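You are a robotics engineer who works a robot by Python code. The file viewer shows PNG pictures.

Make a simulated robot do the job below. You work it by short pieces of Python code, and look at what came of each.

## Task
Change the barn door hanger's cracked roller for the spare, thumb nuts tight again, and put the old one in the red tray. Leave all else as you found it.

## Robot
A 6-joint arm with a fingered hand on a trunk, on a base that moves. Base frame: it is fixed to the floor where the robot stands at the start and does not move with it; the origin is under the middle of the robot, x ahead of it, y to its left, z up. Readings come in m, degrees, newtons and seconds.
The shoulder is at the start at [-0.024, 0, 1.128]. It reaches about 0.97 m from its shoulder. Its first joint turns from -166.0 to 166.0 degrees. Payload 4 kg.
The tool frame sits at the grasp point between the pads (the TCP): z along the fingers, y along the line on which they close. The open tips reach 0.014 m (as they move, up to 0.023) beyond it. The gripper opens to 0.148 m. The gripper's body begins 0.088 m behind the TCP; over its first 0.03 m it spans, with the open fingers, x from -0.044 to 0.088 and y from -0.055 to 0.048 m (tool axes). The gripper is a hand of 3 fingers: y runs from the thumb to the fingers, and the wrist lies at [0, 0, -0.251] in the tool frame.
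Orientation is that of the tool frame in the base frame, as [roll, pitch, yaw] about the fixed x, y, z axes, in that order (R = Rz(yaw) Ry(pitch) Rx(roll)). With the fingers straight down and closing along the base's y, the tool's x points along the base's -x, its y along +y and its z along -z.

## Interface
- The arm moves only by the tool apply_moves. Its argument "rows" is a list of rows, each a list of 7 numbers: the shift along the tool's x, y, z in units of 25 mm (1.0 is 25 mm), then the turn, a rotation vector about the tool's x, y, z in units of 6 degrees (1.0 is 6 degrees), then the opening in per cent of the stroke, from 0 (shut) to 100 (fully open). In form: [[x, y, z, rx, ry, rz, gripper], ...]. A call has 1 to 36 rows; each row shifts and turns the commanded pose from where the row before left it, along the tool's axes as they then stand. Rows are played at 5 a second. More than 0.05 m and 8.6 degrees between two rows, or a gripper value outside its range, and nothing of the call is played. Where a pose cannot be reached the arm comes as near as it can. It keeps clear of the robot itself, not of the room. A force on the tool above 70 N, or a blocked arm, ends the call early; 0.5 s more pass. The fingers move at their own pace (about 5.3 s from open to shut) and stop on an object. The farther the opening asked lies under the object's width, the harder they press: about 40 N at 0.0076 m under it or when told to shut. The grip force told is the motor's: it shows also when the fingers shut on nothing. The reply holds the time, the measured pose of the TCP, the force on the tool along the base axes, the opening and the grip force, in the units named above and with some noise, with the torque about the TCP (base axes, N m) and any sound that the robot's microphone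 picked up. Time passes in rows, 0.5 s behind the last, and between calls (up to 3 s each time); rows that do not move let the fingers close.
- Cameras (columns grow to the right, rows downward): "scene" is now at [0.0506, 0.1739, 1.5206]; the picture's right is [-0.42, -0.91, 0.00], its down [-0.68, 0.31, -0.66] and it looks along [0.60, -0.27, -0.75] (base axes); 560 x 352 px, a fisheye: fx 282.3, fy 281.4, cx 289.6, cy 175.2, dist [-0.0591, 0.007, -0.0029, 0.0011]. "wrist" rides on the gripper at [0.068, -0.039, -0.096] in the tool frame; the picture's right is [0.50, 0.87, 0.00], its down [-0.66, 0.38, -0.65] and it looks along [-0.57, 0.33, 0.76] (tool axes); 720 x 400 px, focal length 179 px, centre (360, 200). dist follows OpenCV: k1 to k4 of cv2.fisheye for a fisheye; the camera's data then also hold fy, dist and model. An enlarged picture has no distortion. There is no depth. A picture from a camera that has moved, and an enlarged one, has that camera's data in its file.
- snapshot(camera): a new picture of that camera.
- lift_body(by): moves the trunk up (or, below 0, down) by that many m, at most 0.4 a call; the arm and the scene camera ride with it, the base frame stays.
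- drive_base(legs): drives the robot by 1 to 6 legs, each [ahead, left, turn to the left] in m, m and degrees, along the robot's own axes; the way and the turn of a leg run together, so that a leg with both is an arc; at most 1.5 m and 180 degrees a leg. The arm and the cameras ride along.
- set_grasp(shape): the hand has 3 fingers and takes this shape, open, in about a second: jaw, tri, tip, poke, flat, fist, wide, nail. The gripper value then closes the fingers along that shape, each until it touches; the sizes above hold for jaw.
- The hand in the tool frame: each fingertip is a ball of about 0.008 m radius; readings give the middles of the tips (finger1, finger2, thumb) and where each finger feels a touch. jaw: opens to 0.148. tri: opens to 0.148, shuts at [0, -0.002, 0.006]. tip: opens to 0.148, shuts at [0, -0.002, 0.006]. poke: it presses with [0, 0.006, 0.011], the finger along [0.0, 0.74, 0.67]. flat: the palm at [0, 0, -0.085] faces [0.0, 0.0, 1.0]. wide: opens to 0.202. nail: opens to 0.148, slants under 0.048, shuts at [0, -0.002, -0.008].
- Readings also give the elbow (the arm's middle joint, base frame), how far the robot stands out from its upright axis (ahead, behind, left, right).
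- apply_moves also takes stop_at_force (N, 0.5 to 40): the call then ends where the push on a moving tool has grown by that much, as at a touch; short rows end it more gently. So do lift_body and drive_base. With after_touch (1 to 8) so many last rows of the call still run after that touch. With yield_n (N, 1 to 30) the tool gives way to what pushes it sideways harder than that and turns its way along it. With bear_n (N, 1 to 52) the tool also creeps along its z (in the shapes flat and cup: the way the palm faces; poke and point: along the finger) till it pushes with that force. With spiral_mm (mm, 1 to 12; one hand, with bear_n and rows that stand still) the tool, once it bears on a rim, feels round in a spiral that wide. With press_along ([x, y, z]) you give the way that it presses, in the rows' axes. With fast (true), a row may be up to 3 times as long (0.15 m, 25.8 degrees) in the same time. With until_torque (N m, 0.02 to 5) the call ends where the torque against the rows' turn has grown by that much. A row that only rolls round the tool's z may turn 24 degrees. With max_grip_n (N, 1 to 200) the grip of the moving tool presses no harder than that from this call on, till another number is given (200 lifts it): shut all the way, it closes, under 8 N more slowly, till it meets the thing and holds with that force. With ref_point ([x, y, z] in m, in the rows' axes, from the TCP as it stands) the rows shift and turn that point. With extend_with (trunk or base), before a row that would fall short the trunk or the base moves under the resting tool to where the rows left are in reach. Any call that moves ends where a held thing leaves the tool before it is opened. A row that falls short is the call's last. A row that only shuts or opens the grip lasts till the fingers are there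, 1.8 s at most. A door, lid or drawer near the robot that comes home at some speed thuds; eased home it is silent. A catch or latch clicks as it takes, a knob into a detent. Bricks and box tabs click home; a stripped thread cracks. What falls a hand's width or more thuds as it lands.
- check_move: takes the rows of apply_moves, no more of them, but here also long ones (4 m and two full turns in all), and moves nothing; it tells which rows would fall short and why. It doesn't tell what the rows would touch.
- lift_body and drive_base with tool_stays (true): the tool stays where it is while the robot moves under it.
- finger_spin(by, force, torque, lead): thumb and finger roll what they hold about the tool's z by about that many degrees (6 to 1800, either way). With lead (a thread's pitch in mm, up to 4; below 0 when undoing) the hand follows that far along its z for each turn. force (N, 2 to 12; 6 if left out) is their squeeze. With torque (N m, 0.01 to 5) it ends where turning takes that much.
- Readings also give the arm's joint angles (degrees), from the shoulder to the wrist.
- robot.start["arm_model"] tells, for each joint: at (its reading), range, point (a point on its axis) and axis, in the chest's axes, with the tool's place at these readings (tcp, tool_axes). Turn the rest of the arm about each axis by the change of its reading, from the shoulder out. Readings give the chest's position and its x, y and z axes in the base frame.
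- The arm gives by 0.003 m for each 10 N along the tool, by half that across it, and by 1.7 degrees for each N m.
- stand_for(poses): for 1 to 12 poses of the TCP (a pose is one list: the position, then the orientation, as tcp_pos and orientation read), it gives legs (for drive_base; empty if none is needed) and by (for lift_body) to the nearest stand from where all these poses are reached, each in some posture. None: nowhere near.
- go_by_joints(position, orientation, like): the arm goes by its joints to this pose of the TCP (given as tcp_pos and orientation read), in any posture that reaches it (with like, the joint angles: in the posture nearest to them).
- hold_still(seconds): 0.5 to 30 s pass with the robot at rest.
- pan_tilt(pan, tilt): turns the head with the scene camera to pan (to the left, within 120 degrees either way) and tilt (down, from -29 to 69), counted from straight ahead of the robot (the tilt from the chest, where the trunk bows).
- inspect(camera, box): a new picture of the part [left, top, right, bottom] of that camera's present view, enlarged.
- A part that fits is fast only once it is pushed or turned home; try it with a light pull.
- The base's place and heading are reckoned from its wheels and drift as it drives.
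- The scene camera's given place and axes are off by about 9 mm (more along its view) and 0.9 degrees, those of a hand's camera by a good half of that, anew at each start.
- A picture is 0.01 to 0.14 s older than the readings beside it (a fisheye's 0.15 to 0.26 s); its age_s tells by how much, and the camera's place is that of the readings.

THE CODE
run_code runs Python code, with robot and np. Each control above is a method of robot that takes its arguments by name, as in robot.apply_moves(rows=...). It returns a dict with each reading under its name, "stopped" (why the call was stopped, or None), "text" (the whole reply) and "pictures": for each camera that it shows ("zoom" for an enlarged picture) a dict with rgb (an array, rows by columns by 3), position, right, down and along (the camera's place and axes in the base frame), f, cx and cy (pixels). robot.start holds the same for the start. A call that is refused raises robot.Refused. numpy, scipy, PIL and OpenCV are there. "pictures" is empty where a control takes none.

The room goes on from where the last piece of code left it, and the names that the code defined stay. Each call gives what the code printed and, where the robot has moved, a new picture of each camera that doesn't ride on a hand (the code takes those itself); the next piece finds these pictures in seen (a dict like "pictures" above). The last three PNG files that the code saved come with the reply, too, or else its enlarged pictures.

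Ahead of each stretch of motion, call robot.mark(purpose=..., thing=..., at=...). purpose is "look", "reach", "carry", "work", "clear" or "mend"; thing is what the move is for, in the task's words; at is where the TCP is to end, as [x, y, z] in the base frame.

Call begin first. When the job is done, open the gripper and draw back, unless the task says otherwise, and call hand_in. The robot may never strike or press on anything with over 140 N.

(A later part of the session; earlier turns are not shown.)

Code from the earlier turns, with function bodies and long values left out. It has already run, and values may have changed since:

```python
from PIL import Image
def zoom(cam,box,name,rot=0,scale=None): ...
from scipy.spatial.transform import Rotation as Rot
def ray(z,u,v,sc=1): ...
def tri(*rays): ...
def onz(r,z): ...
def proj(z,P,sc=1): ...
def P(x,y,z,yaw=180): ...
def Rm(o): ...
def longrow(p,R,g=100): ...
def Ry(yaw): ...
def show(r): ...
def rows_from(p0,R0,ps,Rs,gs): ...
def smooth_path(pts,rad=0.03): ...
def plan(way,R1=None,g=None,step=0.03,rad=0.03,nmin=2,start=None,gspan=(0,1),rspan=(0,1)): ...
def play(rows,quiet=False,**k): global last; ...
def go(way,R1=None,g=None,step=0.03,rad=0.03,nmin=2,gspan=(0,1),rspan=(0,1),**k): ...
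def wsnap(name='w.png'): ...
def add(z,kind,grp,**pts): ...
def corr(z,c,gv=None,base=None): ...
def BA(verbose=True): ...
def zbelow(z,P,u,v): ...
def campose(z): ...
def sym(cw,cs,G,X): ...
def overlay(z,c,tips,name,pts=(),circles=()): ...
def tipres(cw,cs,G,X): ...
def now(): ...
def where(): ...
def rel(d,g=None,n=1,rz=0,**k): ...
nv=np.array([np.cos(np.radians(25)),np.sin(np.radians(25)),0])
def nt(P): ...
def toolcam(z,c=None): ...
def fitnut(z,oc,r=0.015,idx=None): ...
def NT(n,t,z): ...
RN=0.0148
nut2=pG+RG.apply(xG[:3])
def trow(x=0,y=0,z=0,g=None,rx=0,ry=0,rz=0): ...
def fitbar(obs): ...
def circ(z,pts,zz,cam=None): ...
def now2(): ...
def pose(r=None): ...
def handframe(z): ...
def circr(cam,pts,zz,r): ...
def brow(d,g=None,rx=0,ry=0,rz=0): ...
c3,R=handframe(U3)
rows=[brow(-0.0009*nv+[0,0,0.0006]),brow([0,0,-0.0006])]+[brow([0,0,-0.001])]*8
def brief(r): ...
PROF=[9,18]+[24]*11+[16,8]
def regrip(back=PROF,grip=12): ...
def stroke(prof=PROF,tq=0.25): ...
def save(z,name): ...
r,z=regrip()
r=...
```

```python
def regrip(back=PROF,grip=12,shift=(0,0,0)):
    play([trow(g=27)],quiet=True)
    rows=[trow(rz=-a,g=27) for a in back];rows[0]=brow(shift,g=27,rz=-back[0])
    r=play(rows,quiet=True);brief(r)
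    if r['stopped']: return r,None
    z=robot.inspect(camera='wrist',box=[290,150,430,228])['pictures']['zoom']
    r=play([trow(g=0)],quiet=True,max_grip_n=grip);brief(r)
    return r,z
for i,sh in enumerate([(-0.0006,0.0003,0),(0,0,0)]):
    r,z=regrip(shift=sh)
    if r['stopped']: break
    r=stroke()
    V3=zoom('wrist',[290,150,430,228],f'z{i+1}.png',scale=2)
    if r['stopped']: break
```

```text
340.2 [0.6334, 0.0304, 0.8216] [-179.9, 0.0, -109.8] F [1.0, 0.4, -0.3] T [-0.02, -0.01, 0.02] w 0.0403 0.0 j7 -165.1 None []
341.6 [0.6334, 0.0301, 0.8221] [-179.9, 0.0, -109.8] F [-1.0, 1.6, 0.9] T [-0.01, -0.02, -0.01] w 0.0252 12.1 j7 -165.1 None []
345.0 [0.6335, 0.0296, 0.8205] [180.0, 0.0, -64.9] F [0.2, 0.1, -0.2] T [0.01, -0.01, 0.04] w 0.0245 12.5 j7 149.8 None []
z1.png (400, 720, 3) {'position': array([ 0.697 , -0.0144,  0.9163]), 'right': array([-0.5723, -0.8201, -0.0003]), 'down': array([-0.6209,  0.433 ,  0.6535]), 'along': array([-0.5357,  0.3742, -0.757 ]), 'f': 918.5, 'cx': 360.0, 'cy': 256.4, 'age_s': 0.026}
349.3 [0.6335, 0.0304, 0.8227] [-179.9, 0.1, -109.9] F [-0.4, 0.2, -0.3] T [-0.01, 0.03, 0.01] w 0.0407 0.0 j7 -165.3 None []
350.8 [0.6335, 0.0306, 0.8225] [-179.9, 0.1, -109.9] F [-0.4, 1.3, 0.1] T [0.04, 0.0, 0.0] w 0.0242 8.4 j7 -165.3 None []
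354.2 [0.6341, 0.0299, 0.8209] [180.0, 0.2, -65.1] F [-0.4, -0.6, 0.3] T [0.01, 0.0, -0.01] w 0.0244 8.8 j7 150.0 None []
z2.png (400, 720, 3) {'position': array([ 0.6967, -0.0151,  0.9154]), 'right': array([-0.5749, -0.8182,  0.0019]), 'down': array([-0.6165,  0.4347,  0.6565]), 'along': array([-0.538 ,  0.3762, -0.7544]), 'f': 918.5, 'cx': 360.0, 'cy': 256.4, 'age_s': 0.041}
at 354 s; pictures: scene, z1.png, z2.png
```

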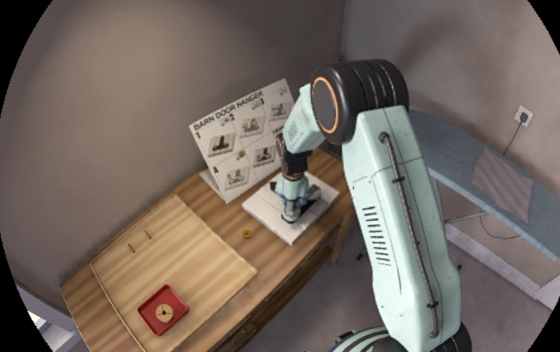

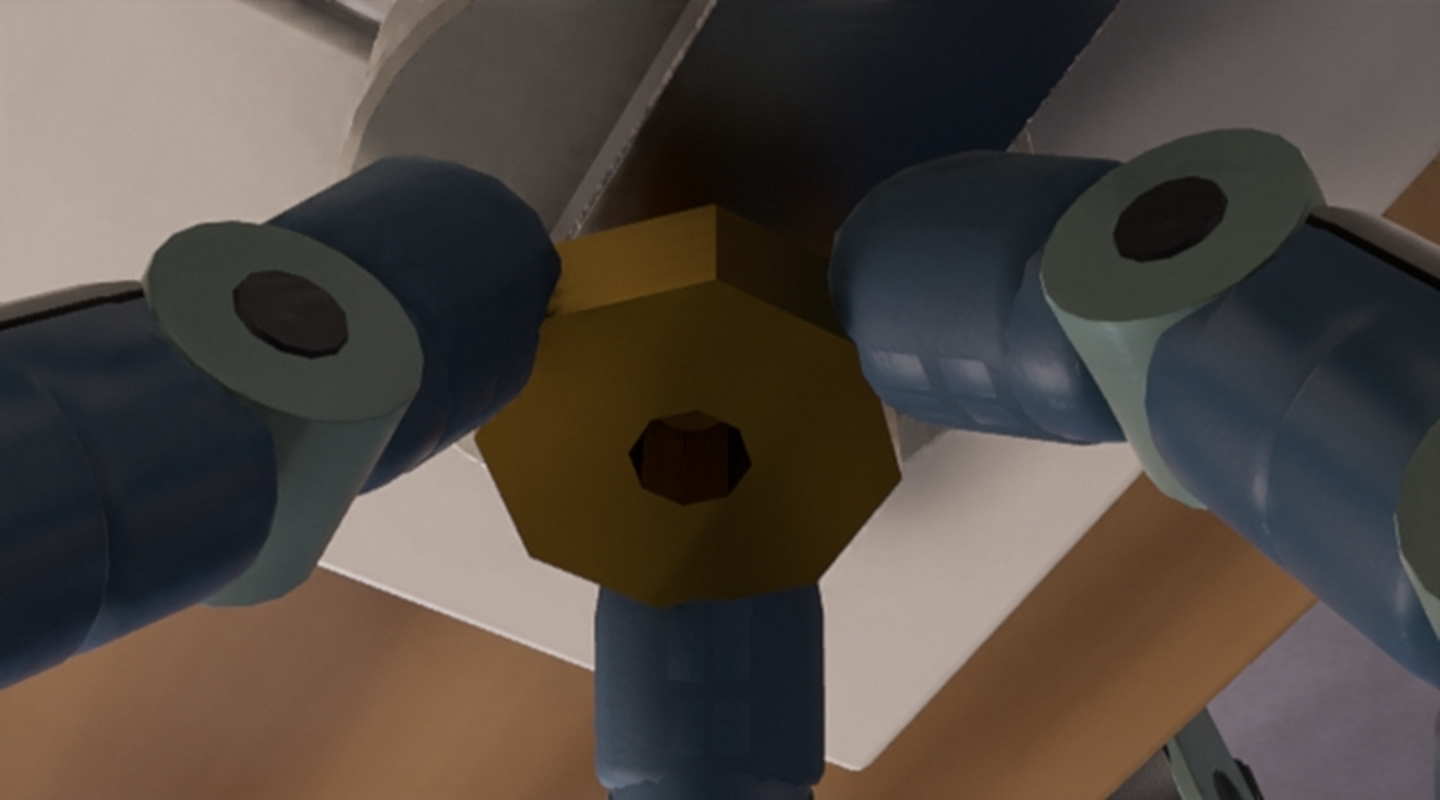

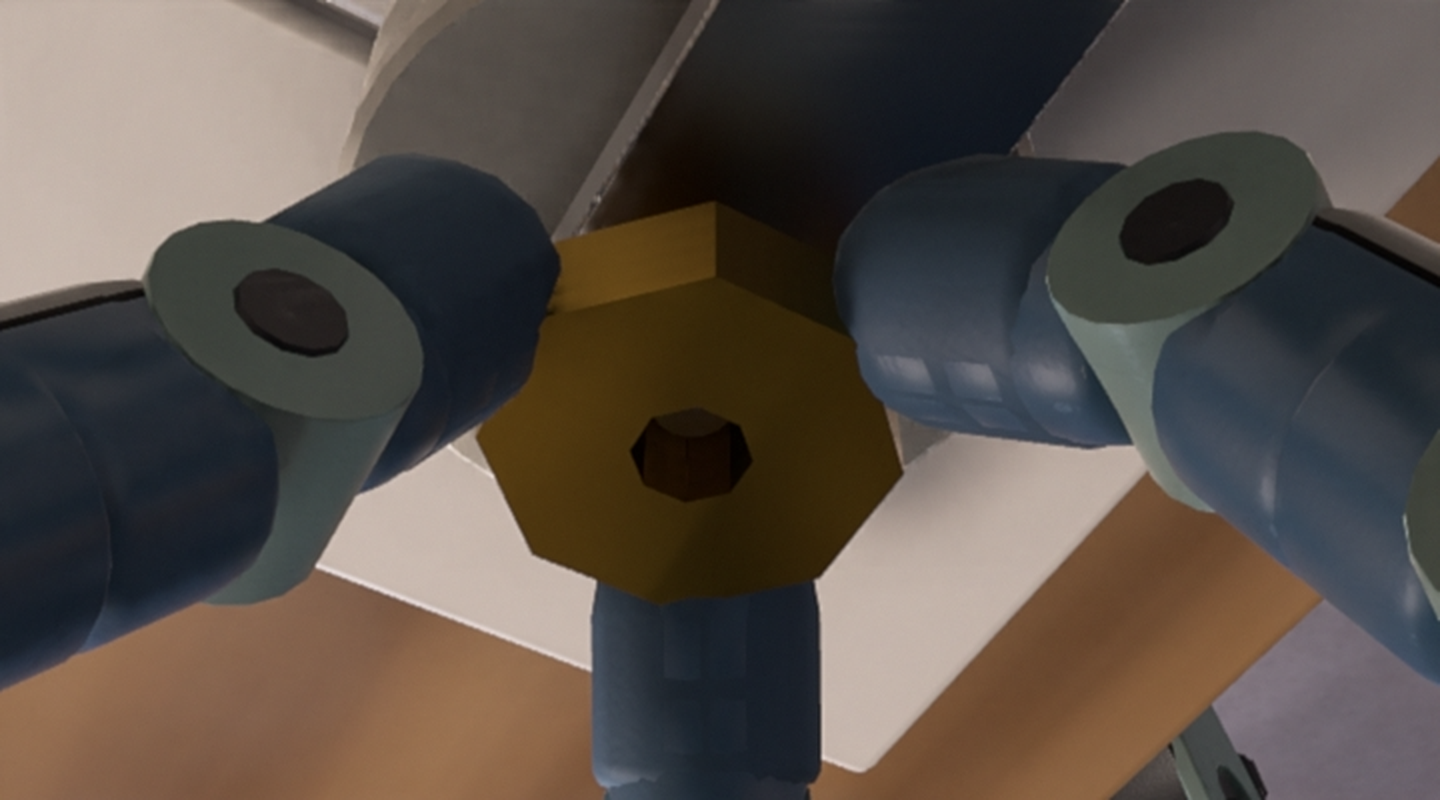

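```python
r,z=regrip(grip=20)
if not r['stopped']:
    r=stroke([9,18]+[24]*7+[18,12]+[8]*13,tq=0.2)
    show(r)
V4=zoom('wrist',[290,150,430,228],'z1.png',scale=2)
```

```text
358.6 [0.6333, 0.0305, 0.8204] [-180.0, 0.0, -109.8] F [1.0, -0.5, -0.2] T [0.04, 0.04, -0.01] w 0.04 0.0 j7 -165.3 None []
359.8 [0.6336, 0.0305, 0.8201] [179.9, 0.1, -110.0] F [0.8, -0.2, 0.6] T [-0.01, -0.02, 0.02] w 0.0225 13.7 j7 -165.1 None []
364.7 [0.6328, 0.0306, 0.8195] [180.0, -0.1, -52.1] F [-0.9, -2.1, -0.6] T [0.02, -0.01, 0.13] w 0.0237 20.0 j7 137.1 stopped in row 22: the torque grew by the amount asked; the commanded pose is now the measured one []
time: 364.7
tcp_pos: [0.6328, 0.0306, 0.8195]
orientation: [180.0, -0.1, -52.1]
wrist_force: [-0.9, -2.1, -0.6]
wrist_torque: [0.02, -0.01, 0.13]
grip_width: 0.0237
grasp_force: 20.0
fingertips: [[0.0175, 0.0086, 0.0045], [-0.0137, 0.0096, 0.0051], [0.0005, -0.0199, 0.0069]]
touch: [[0.0132, 0.0045, 0.0049], [-0.0121, 0.0061, 0.0055], [-0.0002, -0.015, 0.0062]]
joint angles: [4.2, 42.4, 0.0, 97.6, 0.9, 32.5, 137.1]
joints allow a turn about the tool's z of: [30.0, -310.0]
stopped in row 22: the torque grew by the amount asked; the commanded pose is now the measured one
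--
z1.png (400, 720, 3) {'position': array([0.7057, 0.0002, 0.9147]), 'right': array([-0.3765, -0.9264,  0.0003]), 'down': array([-0.7008,  0.285 ,  0.6539]), 'along': array([-0.6059,  0.246 , -0.7566]), 'f': 918.5, 'cx': 360.0, 'cy': 256.4, 'age_s': 0.02}
at 365 s; pictures: scene, z1.png
```

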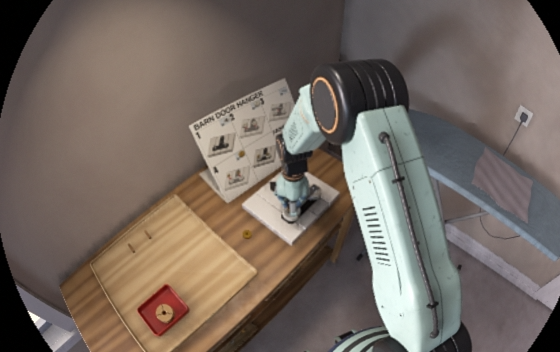

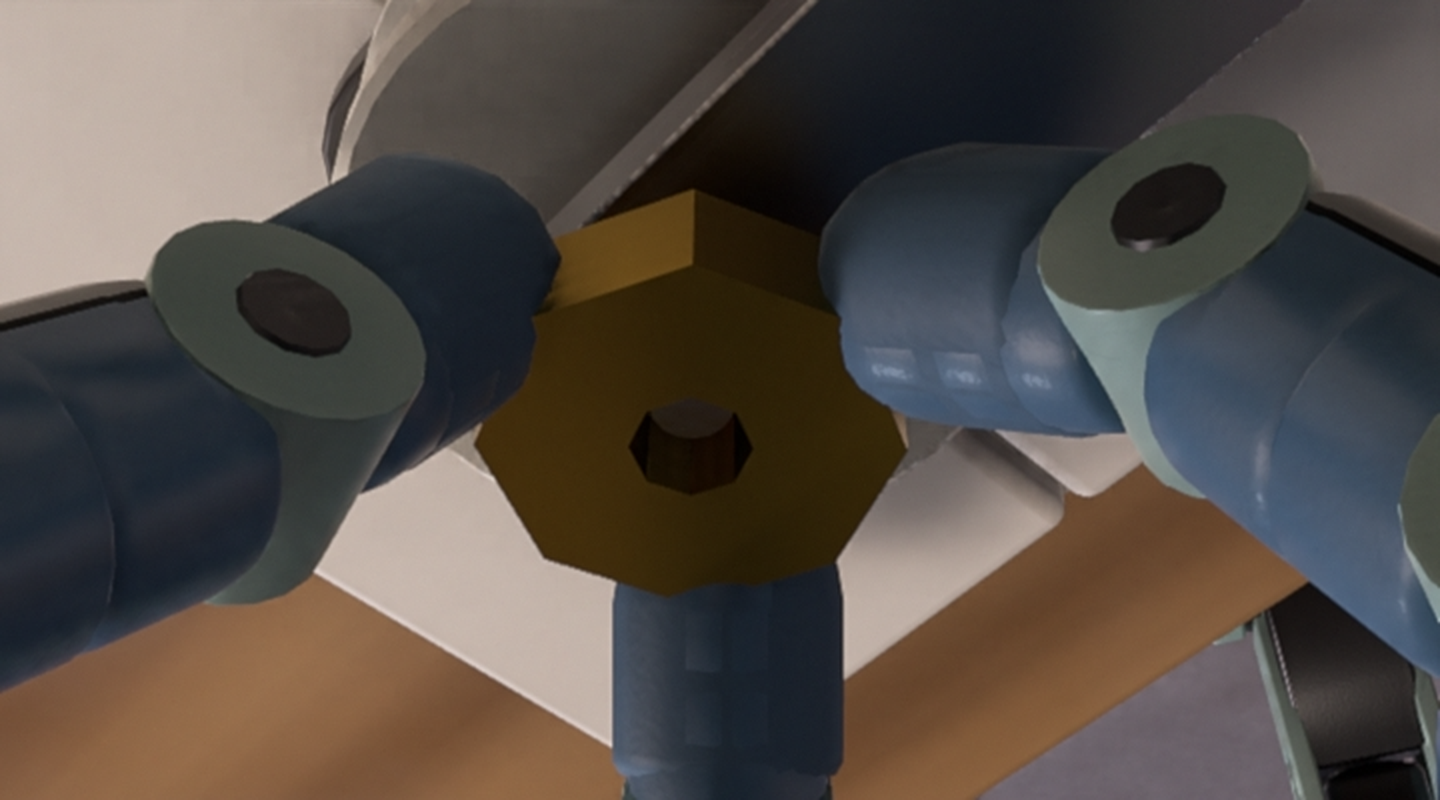

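```python
def nutworld(z,oc,idx=None):
    x=fitnut(z,oc,r=RN,idx=idx);p,R=campose(z);v=R.apply([np.cos(x[3]),np.sin(x[3]),0])
    print('  world',p+R.apply(x[:3]),'angle',round(np.degrees(np.arctan2(v[1],v[0]))%45,1))
nutworld(V4,[(693,264),(907,448),(836,561),(545,557),(474,441)],[0,2,3,5,6])
r=play([trow(rz=2.5,g=0)]*11,until_torque=0.3,max_grip_n=28)
V5=zoom('wrist',[290,150,430,228],'z1.png',scale=2)
SV=zoom('scene',[272,190,312,230],'z2.png',scale=2)
```

```text
nut top in tool [ 0.0005 -0.0014  0.0012] ang 16.5 tilt [-0.13    0.4052] rms 0.7
  world [0.6342 0.0303 0.8177] angle 21.3
time: 368.7
tcp_pos: [0.6335, 0.0309, 0.8191]
orientation: [-179.9, 0.1, -75.0]
wrist_force: [-0.6, -0.5, 0.7]
wrist_torque: [0.03, 0.0, 0.39]
grip_width: 0.0243
grasp_force: 28.0
fingertips: [[0.0158, 0.009, 0.0048], [-0.015, 0.0103, 0.0049], [0.0005, -0.0199, 0.0069]]
touch: [[0.0118, 0.0062, 0.0049], [-0.0123, 0.0058, 0.0063], [0.0012, -0.0164, 0.0061]]
joint angles: [4.2, 42.5, 0.0, 97.6, 1.2, 32.5, 159.7]
joints allow a turn about the tool's z of: [10.0, -330.0]
stopped in row 11: the torque grew by the amount asked; the commanded pose is now the measured one
--
z1.png (400, 720, 3) {'position': array([ 0.6868, -0.0251,  0.9144]), 'right': array([-0.7068, -0.7074, -0.0034]), 'down': array([-0.5365,  0.5328,  0.6544]), 'along': array([-0.4611,  0.4644, -0.7561]), 'f': 918.5, 'cx': 360.0, 'cy': 256.4, 'age_s': 0.043}
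z2.png (560, 560, 3) {'position': array([0.1795, 0.2439, 1.5206]), 'right': array([-0.4182, -0.9084, -0.0001]), 'down': array([-0.6843,  0.3151, -0.6576]), 'along': array([ 0.5973, -0.275 , -0.7534]), 'f': 2089.1, 'cx': 261.5, 'cy': 17.6, 'age_s': 0.224}
at 369 s; pictures: scene, z1.png, z2.png
```

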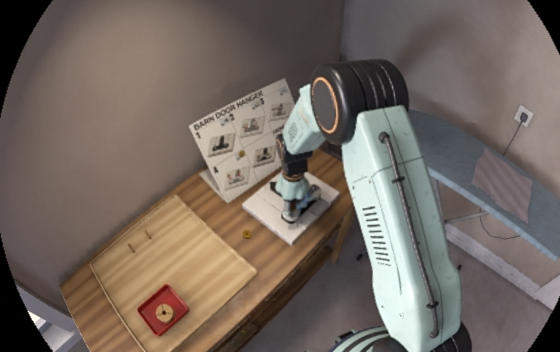

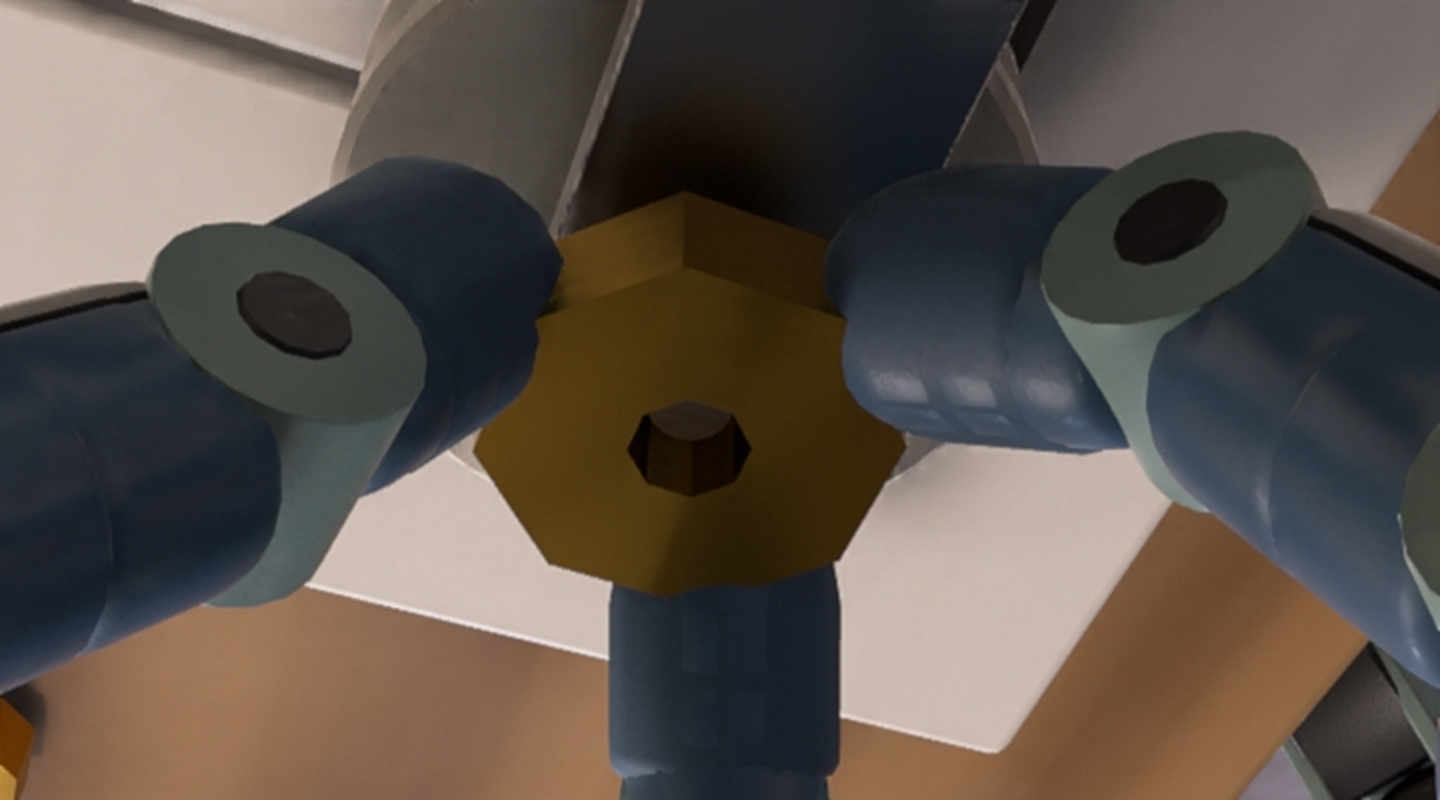

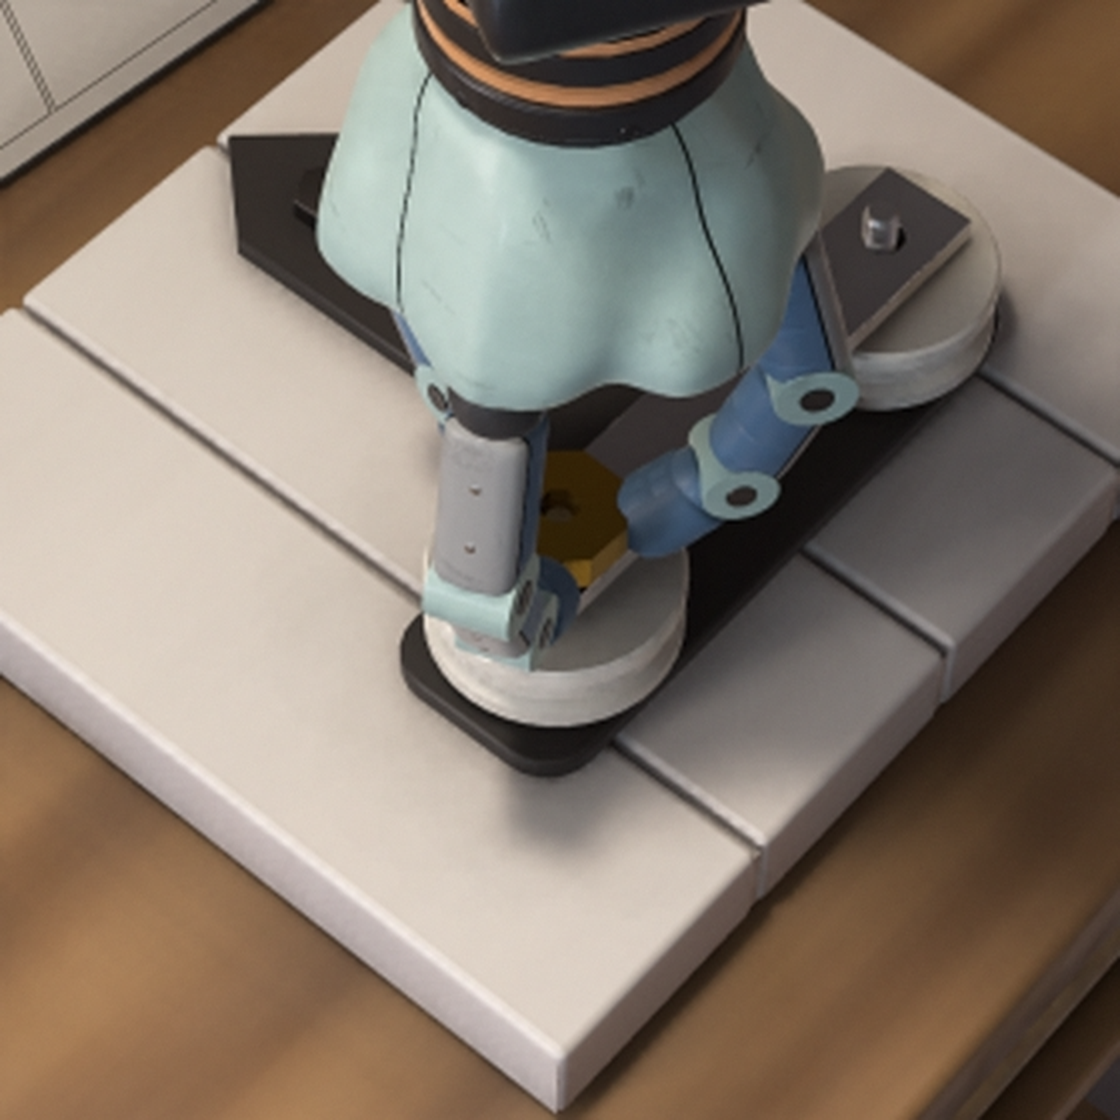

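```python
nutworld(V5,[(685,265),(905,447),(839,560),(548,563),(474,447)],[0,2,3,5,6])
robot.mark(purpose='clear',thing='left thumb nut',at=[0.634,0.0305,0.85])
play([trow(g=30)])
V6=zoom('wrist',[290,150,430,228],'z1.png',scale=2)
tgt=np.array([nut2[0],nut2[1],0.775])
robot.mark(purpose='reach',thing='right thumb nut',at=[nut2[0],nut2[1],0.756])
p0,R0=now2()
rows=plan([p0+[0,0,0.042],tgt+[0,0,0.075],tgt],Ry(55),g=30,step=0.024,rad=0.03,rspan=(0.04,0.96))
print(len(rows),sum(r_[5] for r_ in rows)*6,robot.check_move(rows=rows)['text'])
play(rows)
where()
W1=zoom('wrist',[290,135,430,213],'z2.png',scale=2)
```

```text
nut top in tool [ 0.0001 -0.0013  0.0014] ang 15.0 tilt [-0.6506 -0.055 ] rms 0.9
  world [0.6326 0.031  0.8172] angle 0.1
time: 369.9
tcp_pos: [0.6337, 0.031, 0.8191]
orientation: [-179.8, 0.1, -75.9]
wrist_force: [0.3, 0.5, -1.1]
mean force: [-0.68, -0.36, -0.02]
wrist_torque: [0.0, -0.02, 0.0]
grip_width: 0.0444
grasp_force: 0.0
fingertips: [[0.0259, 0.0155, 0.0056], [-0.0269, 0.0149, 0.0057], [0.0, -0.0292, 0.0063]]
joint angles: [4.2, 42.5, 0.0, 97.5, 1.1, 32.5, 160.6]
joints allow a turn about the tool's z of: [10.0, -330.0]
--
z1.png (400, 720, 3) {'position': array([ 0.6875, -0.0237,  0.9143]), 'right': array([-0.7174, -0.6967, -0.0011]), 'down': array([-0.5274,  0.542 ,  0.6543]), 'along': array([-0.4552,  0.47  , -0.7563]), 'f': 918.5, 'cx': 360.0, 'cy': 256.4, 'age_s': 0.026}
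24 -130.83899143206918 every row is in reach
fingertips at the last pose, as now bent (base frame): [[0.661, 0.198, 0.769], [0.631, 0.154, 0.769], [0.609, 0.202, 0.769]]
time: 375.1
tcp_pos: [0.6334, 0.1854, 0.7736]
orientation: [180.0, 0.1, 55.1]
wrist_force: [-0.7, 0.2, 0.1]
wrist_torque: [-0.03, 0.02, -0.02]
grip_width: 0.0446
grasp_force: 0.1
fingertips: [[0.0259, 0.0155, 0.0056], [-0.0264, 0.0154, 0.0058], [0.0, -0.0292, 0.0063]]
joint angles: [-12.2, 49.2, 0.0, 93.1, -3.4, 30.6, 49.8]
joints allow a turn about the tool's z of: [120.0, -220.0]
--
campose [0.6332 0.1849 0.7738] [179.8865   0.1981  55.2573]
z2.png (400, 720, 3) {'position': array([0.6397, 0.2636, 0.8695]), 'right': array([ 0.9965, -0.0827, -0.    ]), 'down': array([-0.0624, -0.7526,  0.6555]), 'along': array([-0.0542, -0.6533, -0.7552]), 'f': 918.5, 'cx': 360.0, 'cy': 333.3, 'age_s': 0.039}
at 375 s; pictures: scene, z1.png, z2.png
```

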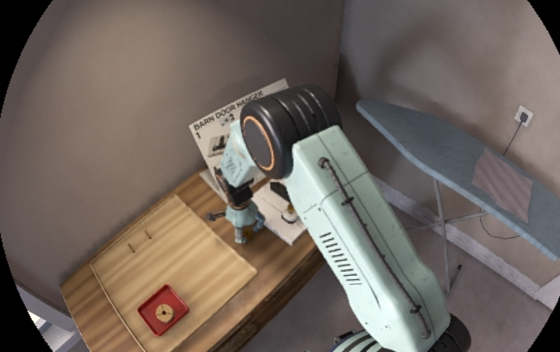

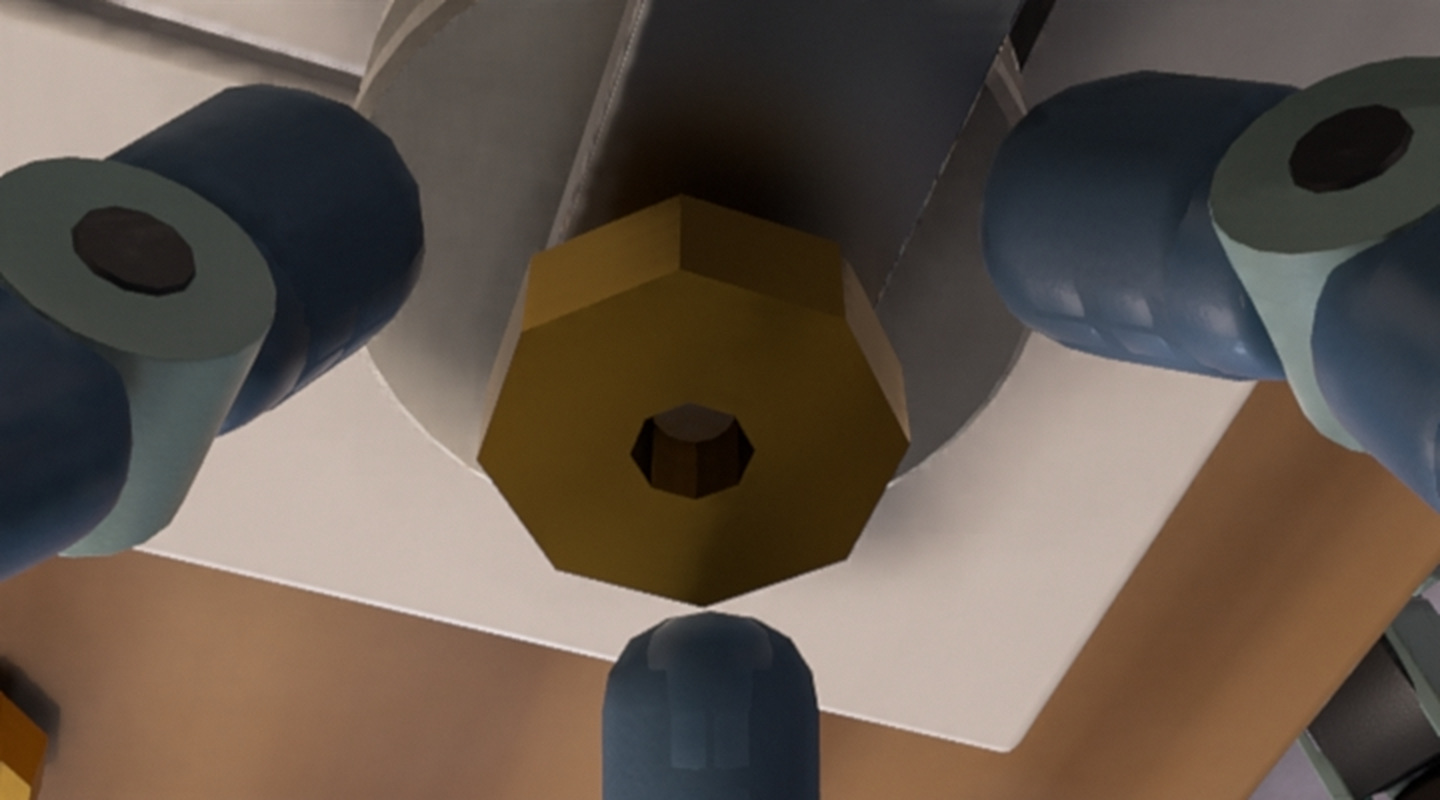

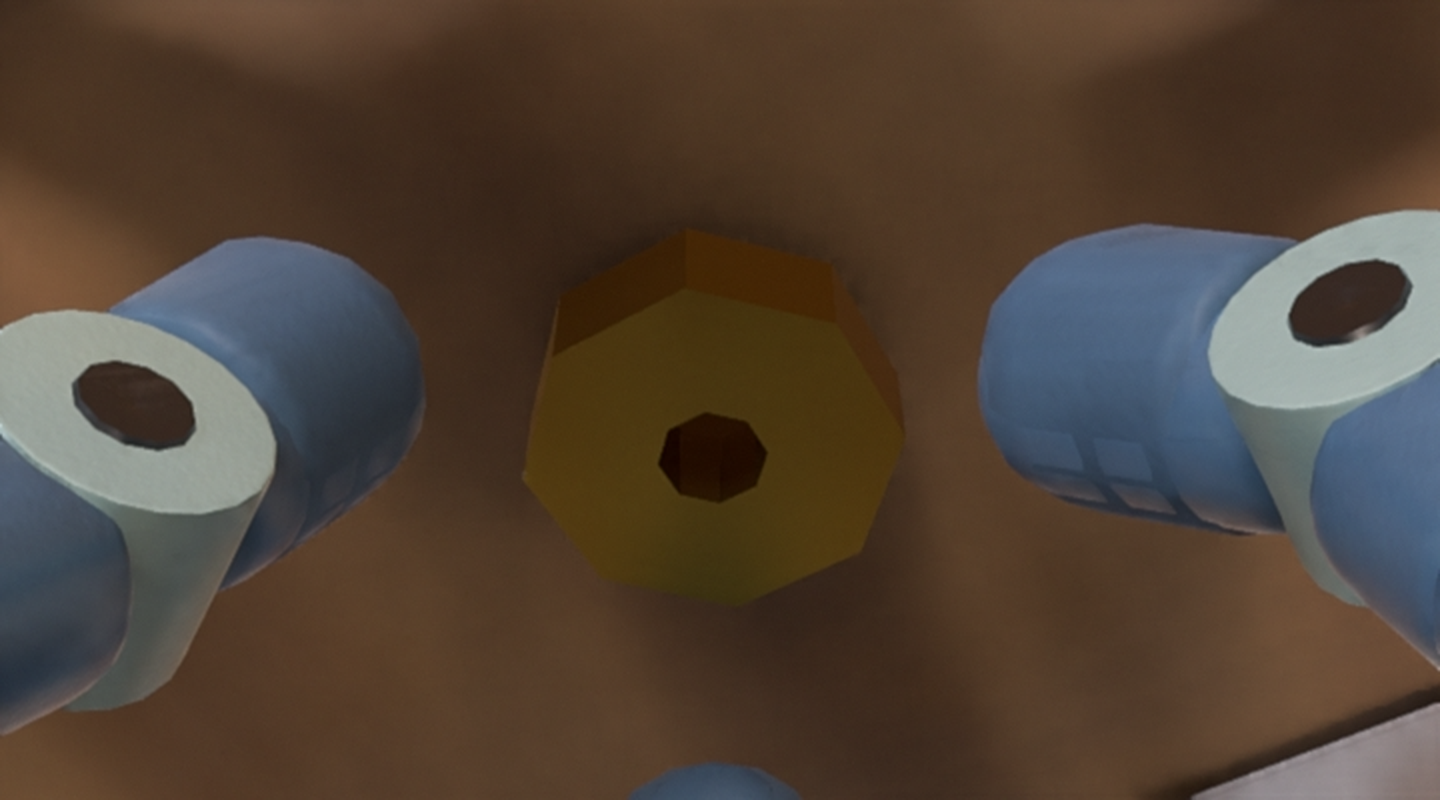

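```python
nutworld(V6,[(681,269),(846,318),(910,441),(847,559),(704,607),(556,569),(477,458),(523,331)])
x=fitnut(W1,[(686,288),(836,322),(904,436),(861,551),(737,606),(604,579),(523,476),(552,355)],r=RN)
dx,dy,dz=x[:3]-[-0.0002,0.0002,0.0020];print(dx,dy,dz)
r=play([trow(dx*.6,dy*.6,dz*.24),trow(dx*.4,dy*.4,dz*.32),trow(0,0,dz*.27),trow(0,0,dz*.17)],stop_at_force=3)
where()
W2=zoom('wrist',[290,150,430,228],'z1.png',scale=2)
if not r['stopped'] and 'touch' not in r['text']:
    r=play([trow(g=0),trow(g=0),trow(g=0)],max_grip_n=12)
    where()
    W4=zoom('wrist',[290,150,430,228],'z2.png',scale=2)
```

```text
nut top in tool [ 0.0004 -0.0012  0.0009] ang 13.0 tilt [ 0.2208 -0.0873] rms 0.6
  world [0.6339 0.0328 0.8176] angle 1.1
nut top in tool [-0.0002  0.0006  0.0206] ang 7.9 tilt [-0.5044  0.0358] rms 1.0
4.021111923628408e-05 0.00042541854287674085 0.018629441910413484
time: 376.3
tcp_pos: [0.6346, 0.1844, 0.7553]
orientation: [180.0, 0.1, 55.1]
wrist_force: [0.7, 1.2, -0.5]
wrist_torque: [-0.02, 0.01, 0.01]
grip_width: 0.0446
grasp_force: 0.1
fingertips: [[0.0259, 0.0155, 0.0056], [-0.0264, 0.0154, 0.0058], [0.0, -0.0292, 0.0063]]
joint angles: [-12.0, 51.5, 0.0, 92.0, -3.5, 29.3, 49.8]
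joints allow a turn about the tool's z of: [120.0, -220.0]
--
campose [0.6337 0.1844 0.7559] [179.9006   0.2429  55.1382]
z1.png (400, 720, 3) {'position': array([0.6404, 0.2631, 0.8515]), 'right': array([ 0.9964, -0.0847, -0.0006]), 'down': array([-0.0636, -0.7522,  0.656 ]), 'along': array([-0.0561, -0.6535, -0.7548]), 'f': 918.5, 'cx': 360.0, 'cy': 256.4, 'age_s': 0.028}
time: 378.1
tcp_pos: [0.6346, 0.1844, 0.7554]
orientation: [179.9, 0.0, 55.1]
wrist_force: [-0.3, -1.0, -0.4]
mean force: [0.01, 0.1, 0.25]
wrist_torque: [0.0, -0.02, -0.02]
grip_width: 0.0242
grasp_force: 8.7
fingertips: [[0.0174, 0.0093, 0.0063], [-0.0176, 0.0098, 0.0052], [-0.0007, -0.0199, 0.0061]]
touch: [[0.0122, 0.0071, 0.0063], [-0.0119, 0.0079, 0.0063], [0.0004, -0.0139, 0.0062]]
joint angles: [-12.0, 51.5, 0.0, 92.0, -3.5, 29.3, 49.8]
joints allow a turn about the tool's z of: [120.0, -220.0]
--
campose [0.6336 0.1844 0.7558] [179.8804   0.2178  55.137 ]
z2.png (400, 720, 3) {'position': array([0.6403, 0.2631, 0.8515]), 'right': array([ 0.9964, -0.0847, -0.0001]), 'down': array([-0.064 , -0.7523,  0.6558]), 'along': array([-0.0557, -0.6534, -0.7549]), 'f': 918.5, 'cx': 360.0, 'cy': 256.4, 'age_s': 0.045}
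at 378 s; pictures: scene, z1.png, z2.png
```

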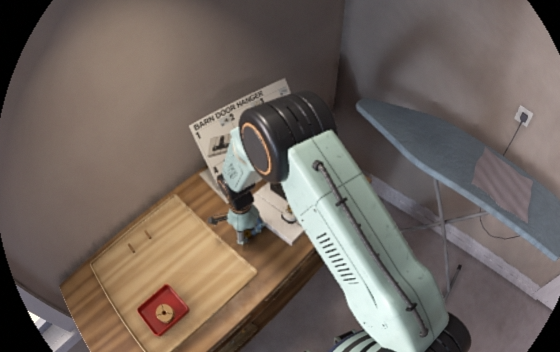

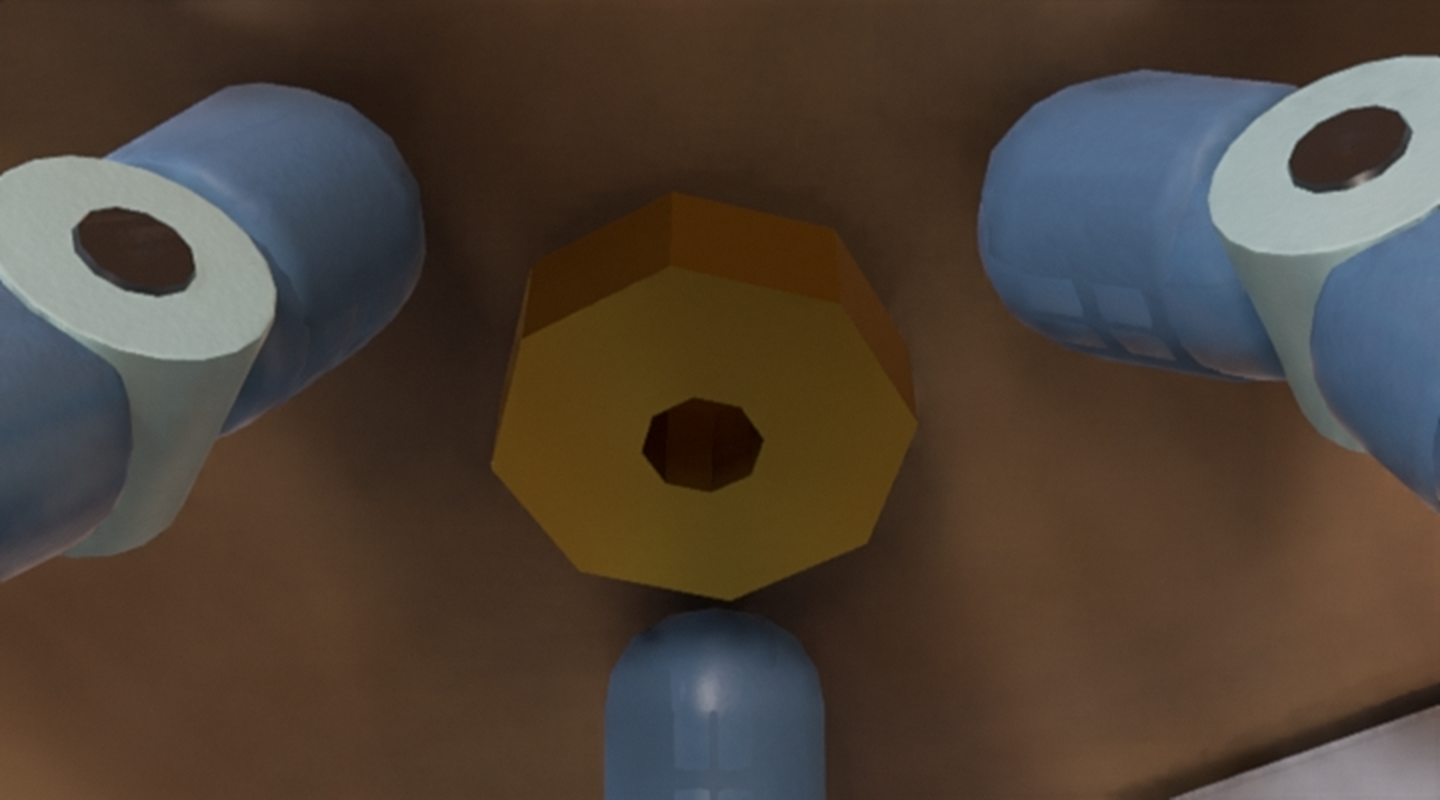

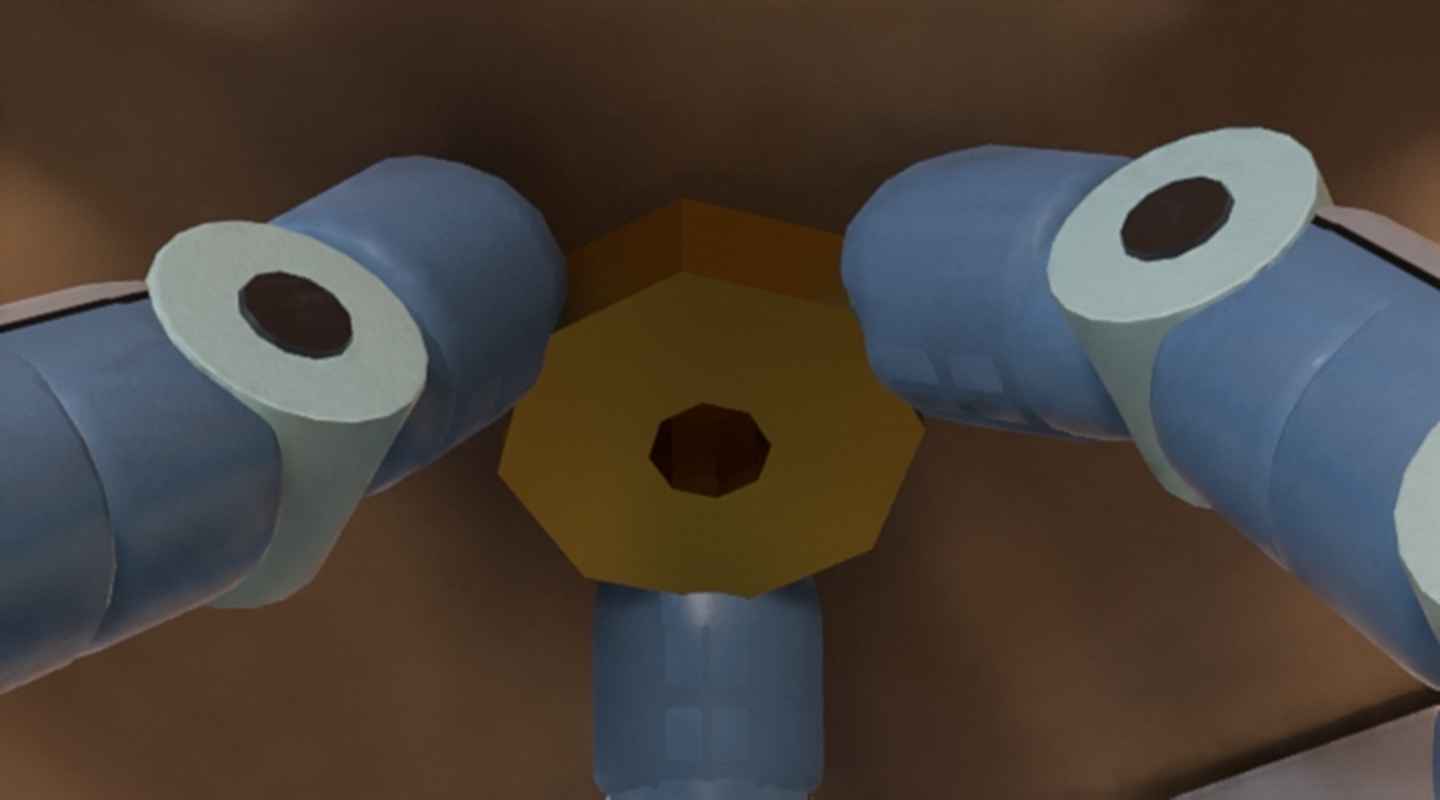

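```python
SR=np.array([0.6805,-0.0692])
tgt=np.r_[SR,0.851]
robot.mark(purpose='carry',thing='right thumb nut',at=[*SR,0.825])
p0,R0=now2()
go([p0+[0,0,0.11],tgt+[0,0,0.02],tgt],Ry(175),step=0.026,rad=0.045,rspan=(0.04,0.96))
where()
X2=zoom('wrist',[290,150,430,228],'z2.png',scale=2)
X3=zoom('wrist',[300,122,420,188],'z3.png',scale=2)
```

```text
time: 382.8
tcp_pos: [0.6816, -0.0695, 0.8511]
orientation: [179.9, 0.2, 175.0]
wrist_force: [0.5, -0.7, -0.2]
wrist_torque: [-0.01, -0.01, -0.01]
grip_width: 0.0242
grasp_force: 8.1
fingertips: [[0.0174, 0.0093, 0.0063], [-0.0172, 0.0109, 0.0043], [-0.0007, -0.0199, 0.0061]]
touch: [[0.013, 0.0071, 0.0066], [-0.0119, 0.0085, 0.0038], [0.0009, -0.014, 0.0061]]
joint angles: [13.6, 45.9, 0.0, 82.5, 2.7, 44.2, -100.5]
joints allow a turn about the tool's z of: [270.0, -70.0]
--
campose [ 0.6818 -0.0686  0.8512] [179.8591   0.364  175.0775]
z2.png (400, 720, 3) {'position': array([ 0.6101, -0.1021,  0.9467]), 'right': array([-0.4238,  0.9058, -0.001 ]), 'down': array([0.682 , 0.32  , 0.6576]), 'along': array([ 0.5959,  0.278 , -0.7534]), 'f': 918.5, 'cx': 360.0, 'cy': 256.4, 'age_s': 0.021}
z3.png (400, 720, 3) {'position': array([ 0.6101, -0.1021,  0.9467]), 'right': array([-0.4238,  0.9058, -0.001 ]), 'down': array([0.682 , 0.32  , 0.6576]), 'along': array([ 0.5959,  0.278 , -0.7534]), 'f': 1074.6, 'cx': 360.0, 'cy': 470.0, 'age_s': 0.021}
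at 383 s; pictures: scene, z2.png, z3.png
```

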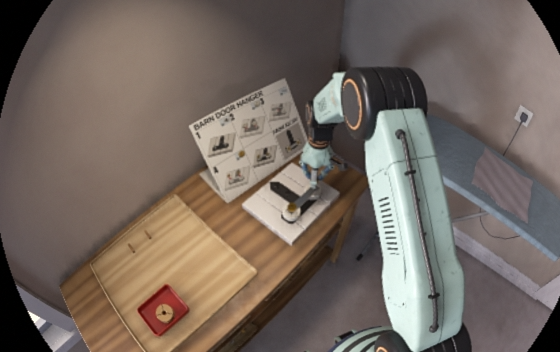

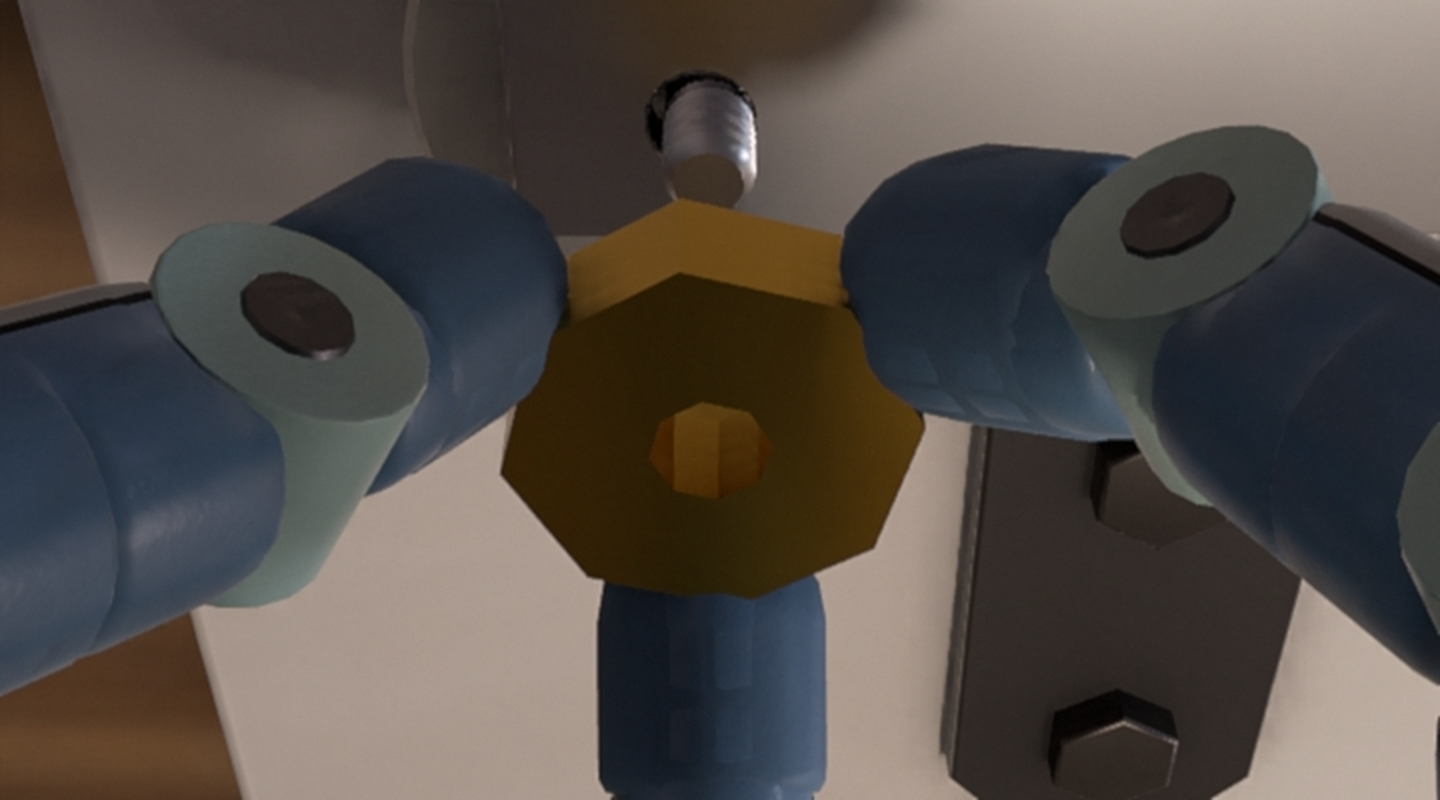

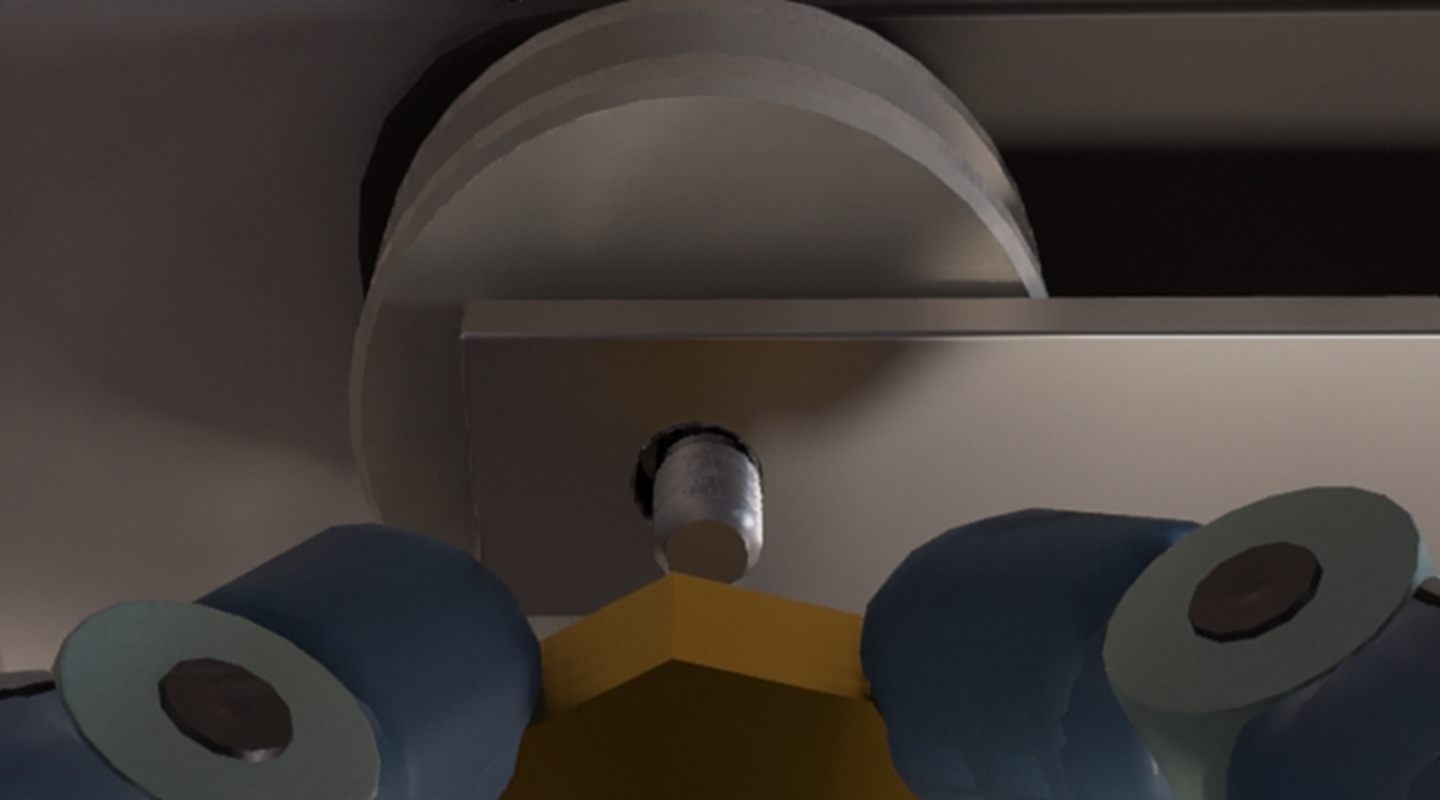

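```python
xx=fitnut(X2,[(680,273),(925,426),(875,547),(588,576),(500,471)],r=RN,idx=[0,2,3,5,6])
cx3,R=handframe(X3)
tc=toolcam(X2);print('hole px',proj(tc,xx[:3],2))
Rn=Rot.from_rotvec([xx[4],xx[5],0])
v0=xx[:3]+Rn.apply([RN*np.cos(xx[3]),RN*np.sin(xx[3]),0.009]);print('lower vertex px',proj(tc,v0,2),'seen (680,199)')
nb=R.apply(xx[:3]+Rn.apply([0,0,0.0136]));print('nut bottom',nb)
rol=[(700,96),(550,130),(430,220),(380,305),(362,410),(870,134),(980,220),(1028,292)]
for zz in (-0.054,-0.0545,-0.055,-0.056): print(zz,circ(None,rol,zz,cx3),onz(ray(cx3,706,553,2),zz+0.016),'hole',onz(ray(cx3,697,485,2),zz+0.0068))
print('left hole',onz(ray(c3,698,478,2),-0.055+0.0068))
X4=zoom('wrist',[330,135,390,185],'z1.png',scale=2)
```

```text
nut top in tool [0.0003 0.0002 0.0019] ang 8.0 tilt [0.3552 0.1879] rms 0.9
hole px [710.9185 450.183 ]
lower vertex px [681.1481 196.9684] seen (680,199)
nut bottom [-0.0003  0.0002 -0.0155]
-0.054 (array([0.0002, 0.0001]), np.float64(0.0266), np.float64(5e-05)) [ 0.0003  0.0001 -0.038 ] hole [ 0.0003 -0.0006 -0.0472]
-0.0545 (array([0.0004, 0.0002]), np.float64(0.0267), np.float64(5e-05)) [ 0.0006  0.0003 -0.0385] hole [ 0.0005 -0.0005 -0.0477]
-0.055 (array([0.0007, 0.0003]), np.float64(0.0268), np.float64(5e-05)) [ 0.0008  0.0004 -0.039 ] hole [ 0.0008 -0.0004 -0.0482]
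-0.056 (array([0.0012, 0.0005]), np.float64(0.0269), np.float64(5e-05)) [ 0.0014  0.0006 -0.04  ] hole [ 0.0013 -0.0002 -0.0492]
left hole [ 0.0003 -0.0006 -0.0482]
z1.png (400, 720, 3) {'position': array([ 0.6101, -0.1021,  0.9467]), 'right': array([-0.4238,  0.9058, -0.001 ]), 'down': array([0.682 , 0.32  , 0.6576]), 'along': array([ 0.5959,  0.278 , -0.7534]), 'f': 1432.9, 'cx': 360.0, 'cy': 520.0, 'age_s': 0.021}
at 383 s; pictures: z1.png
```

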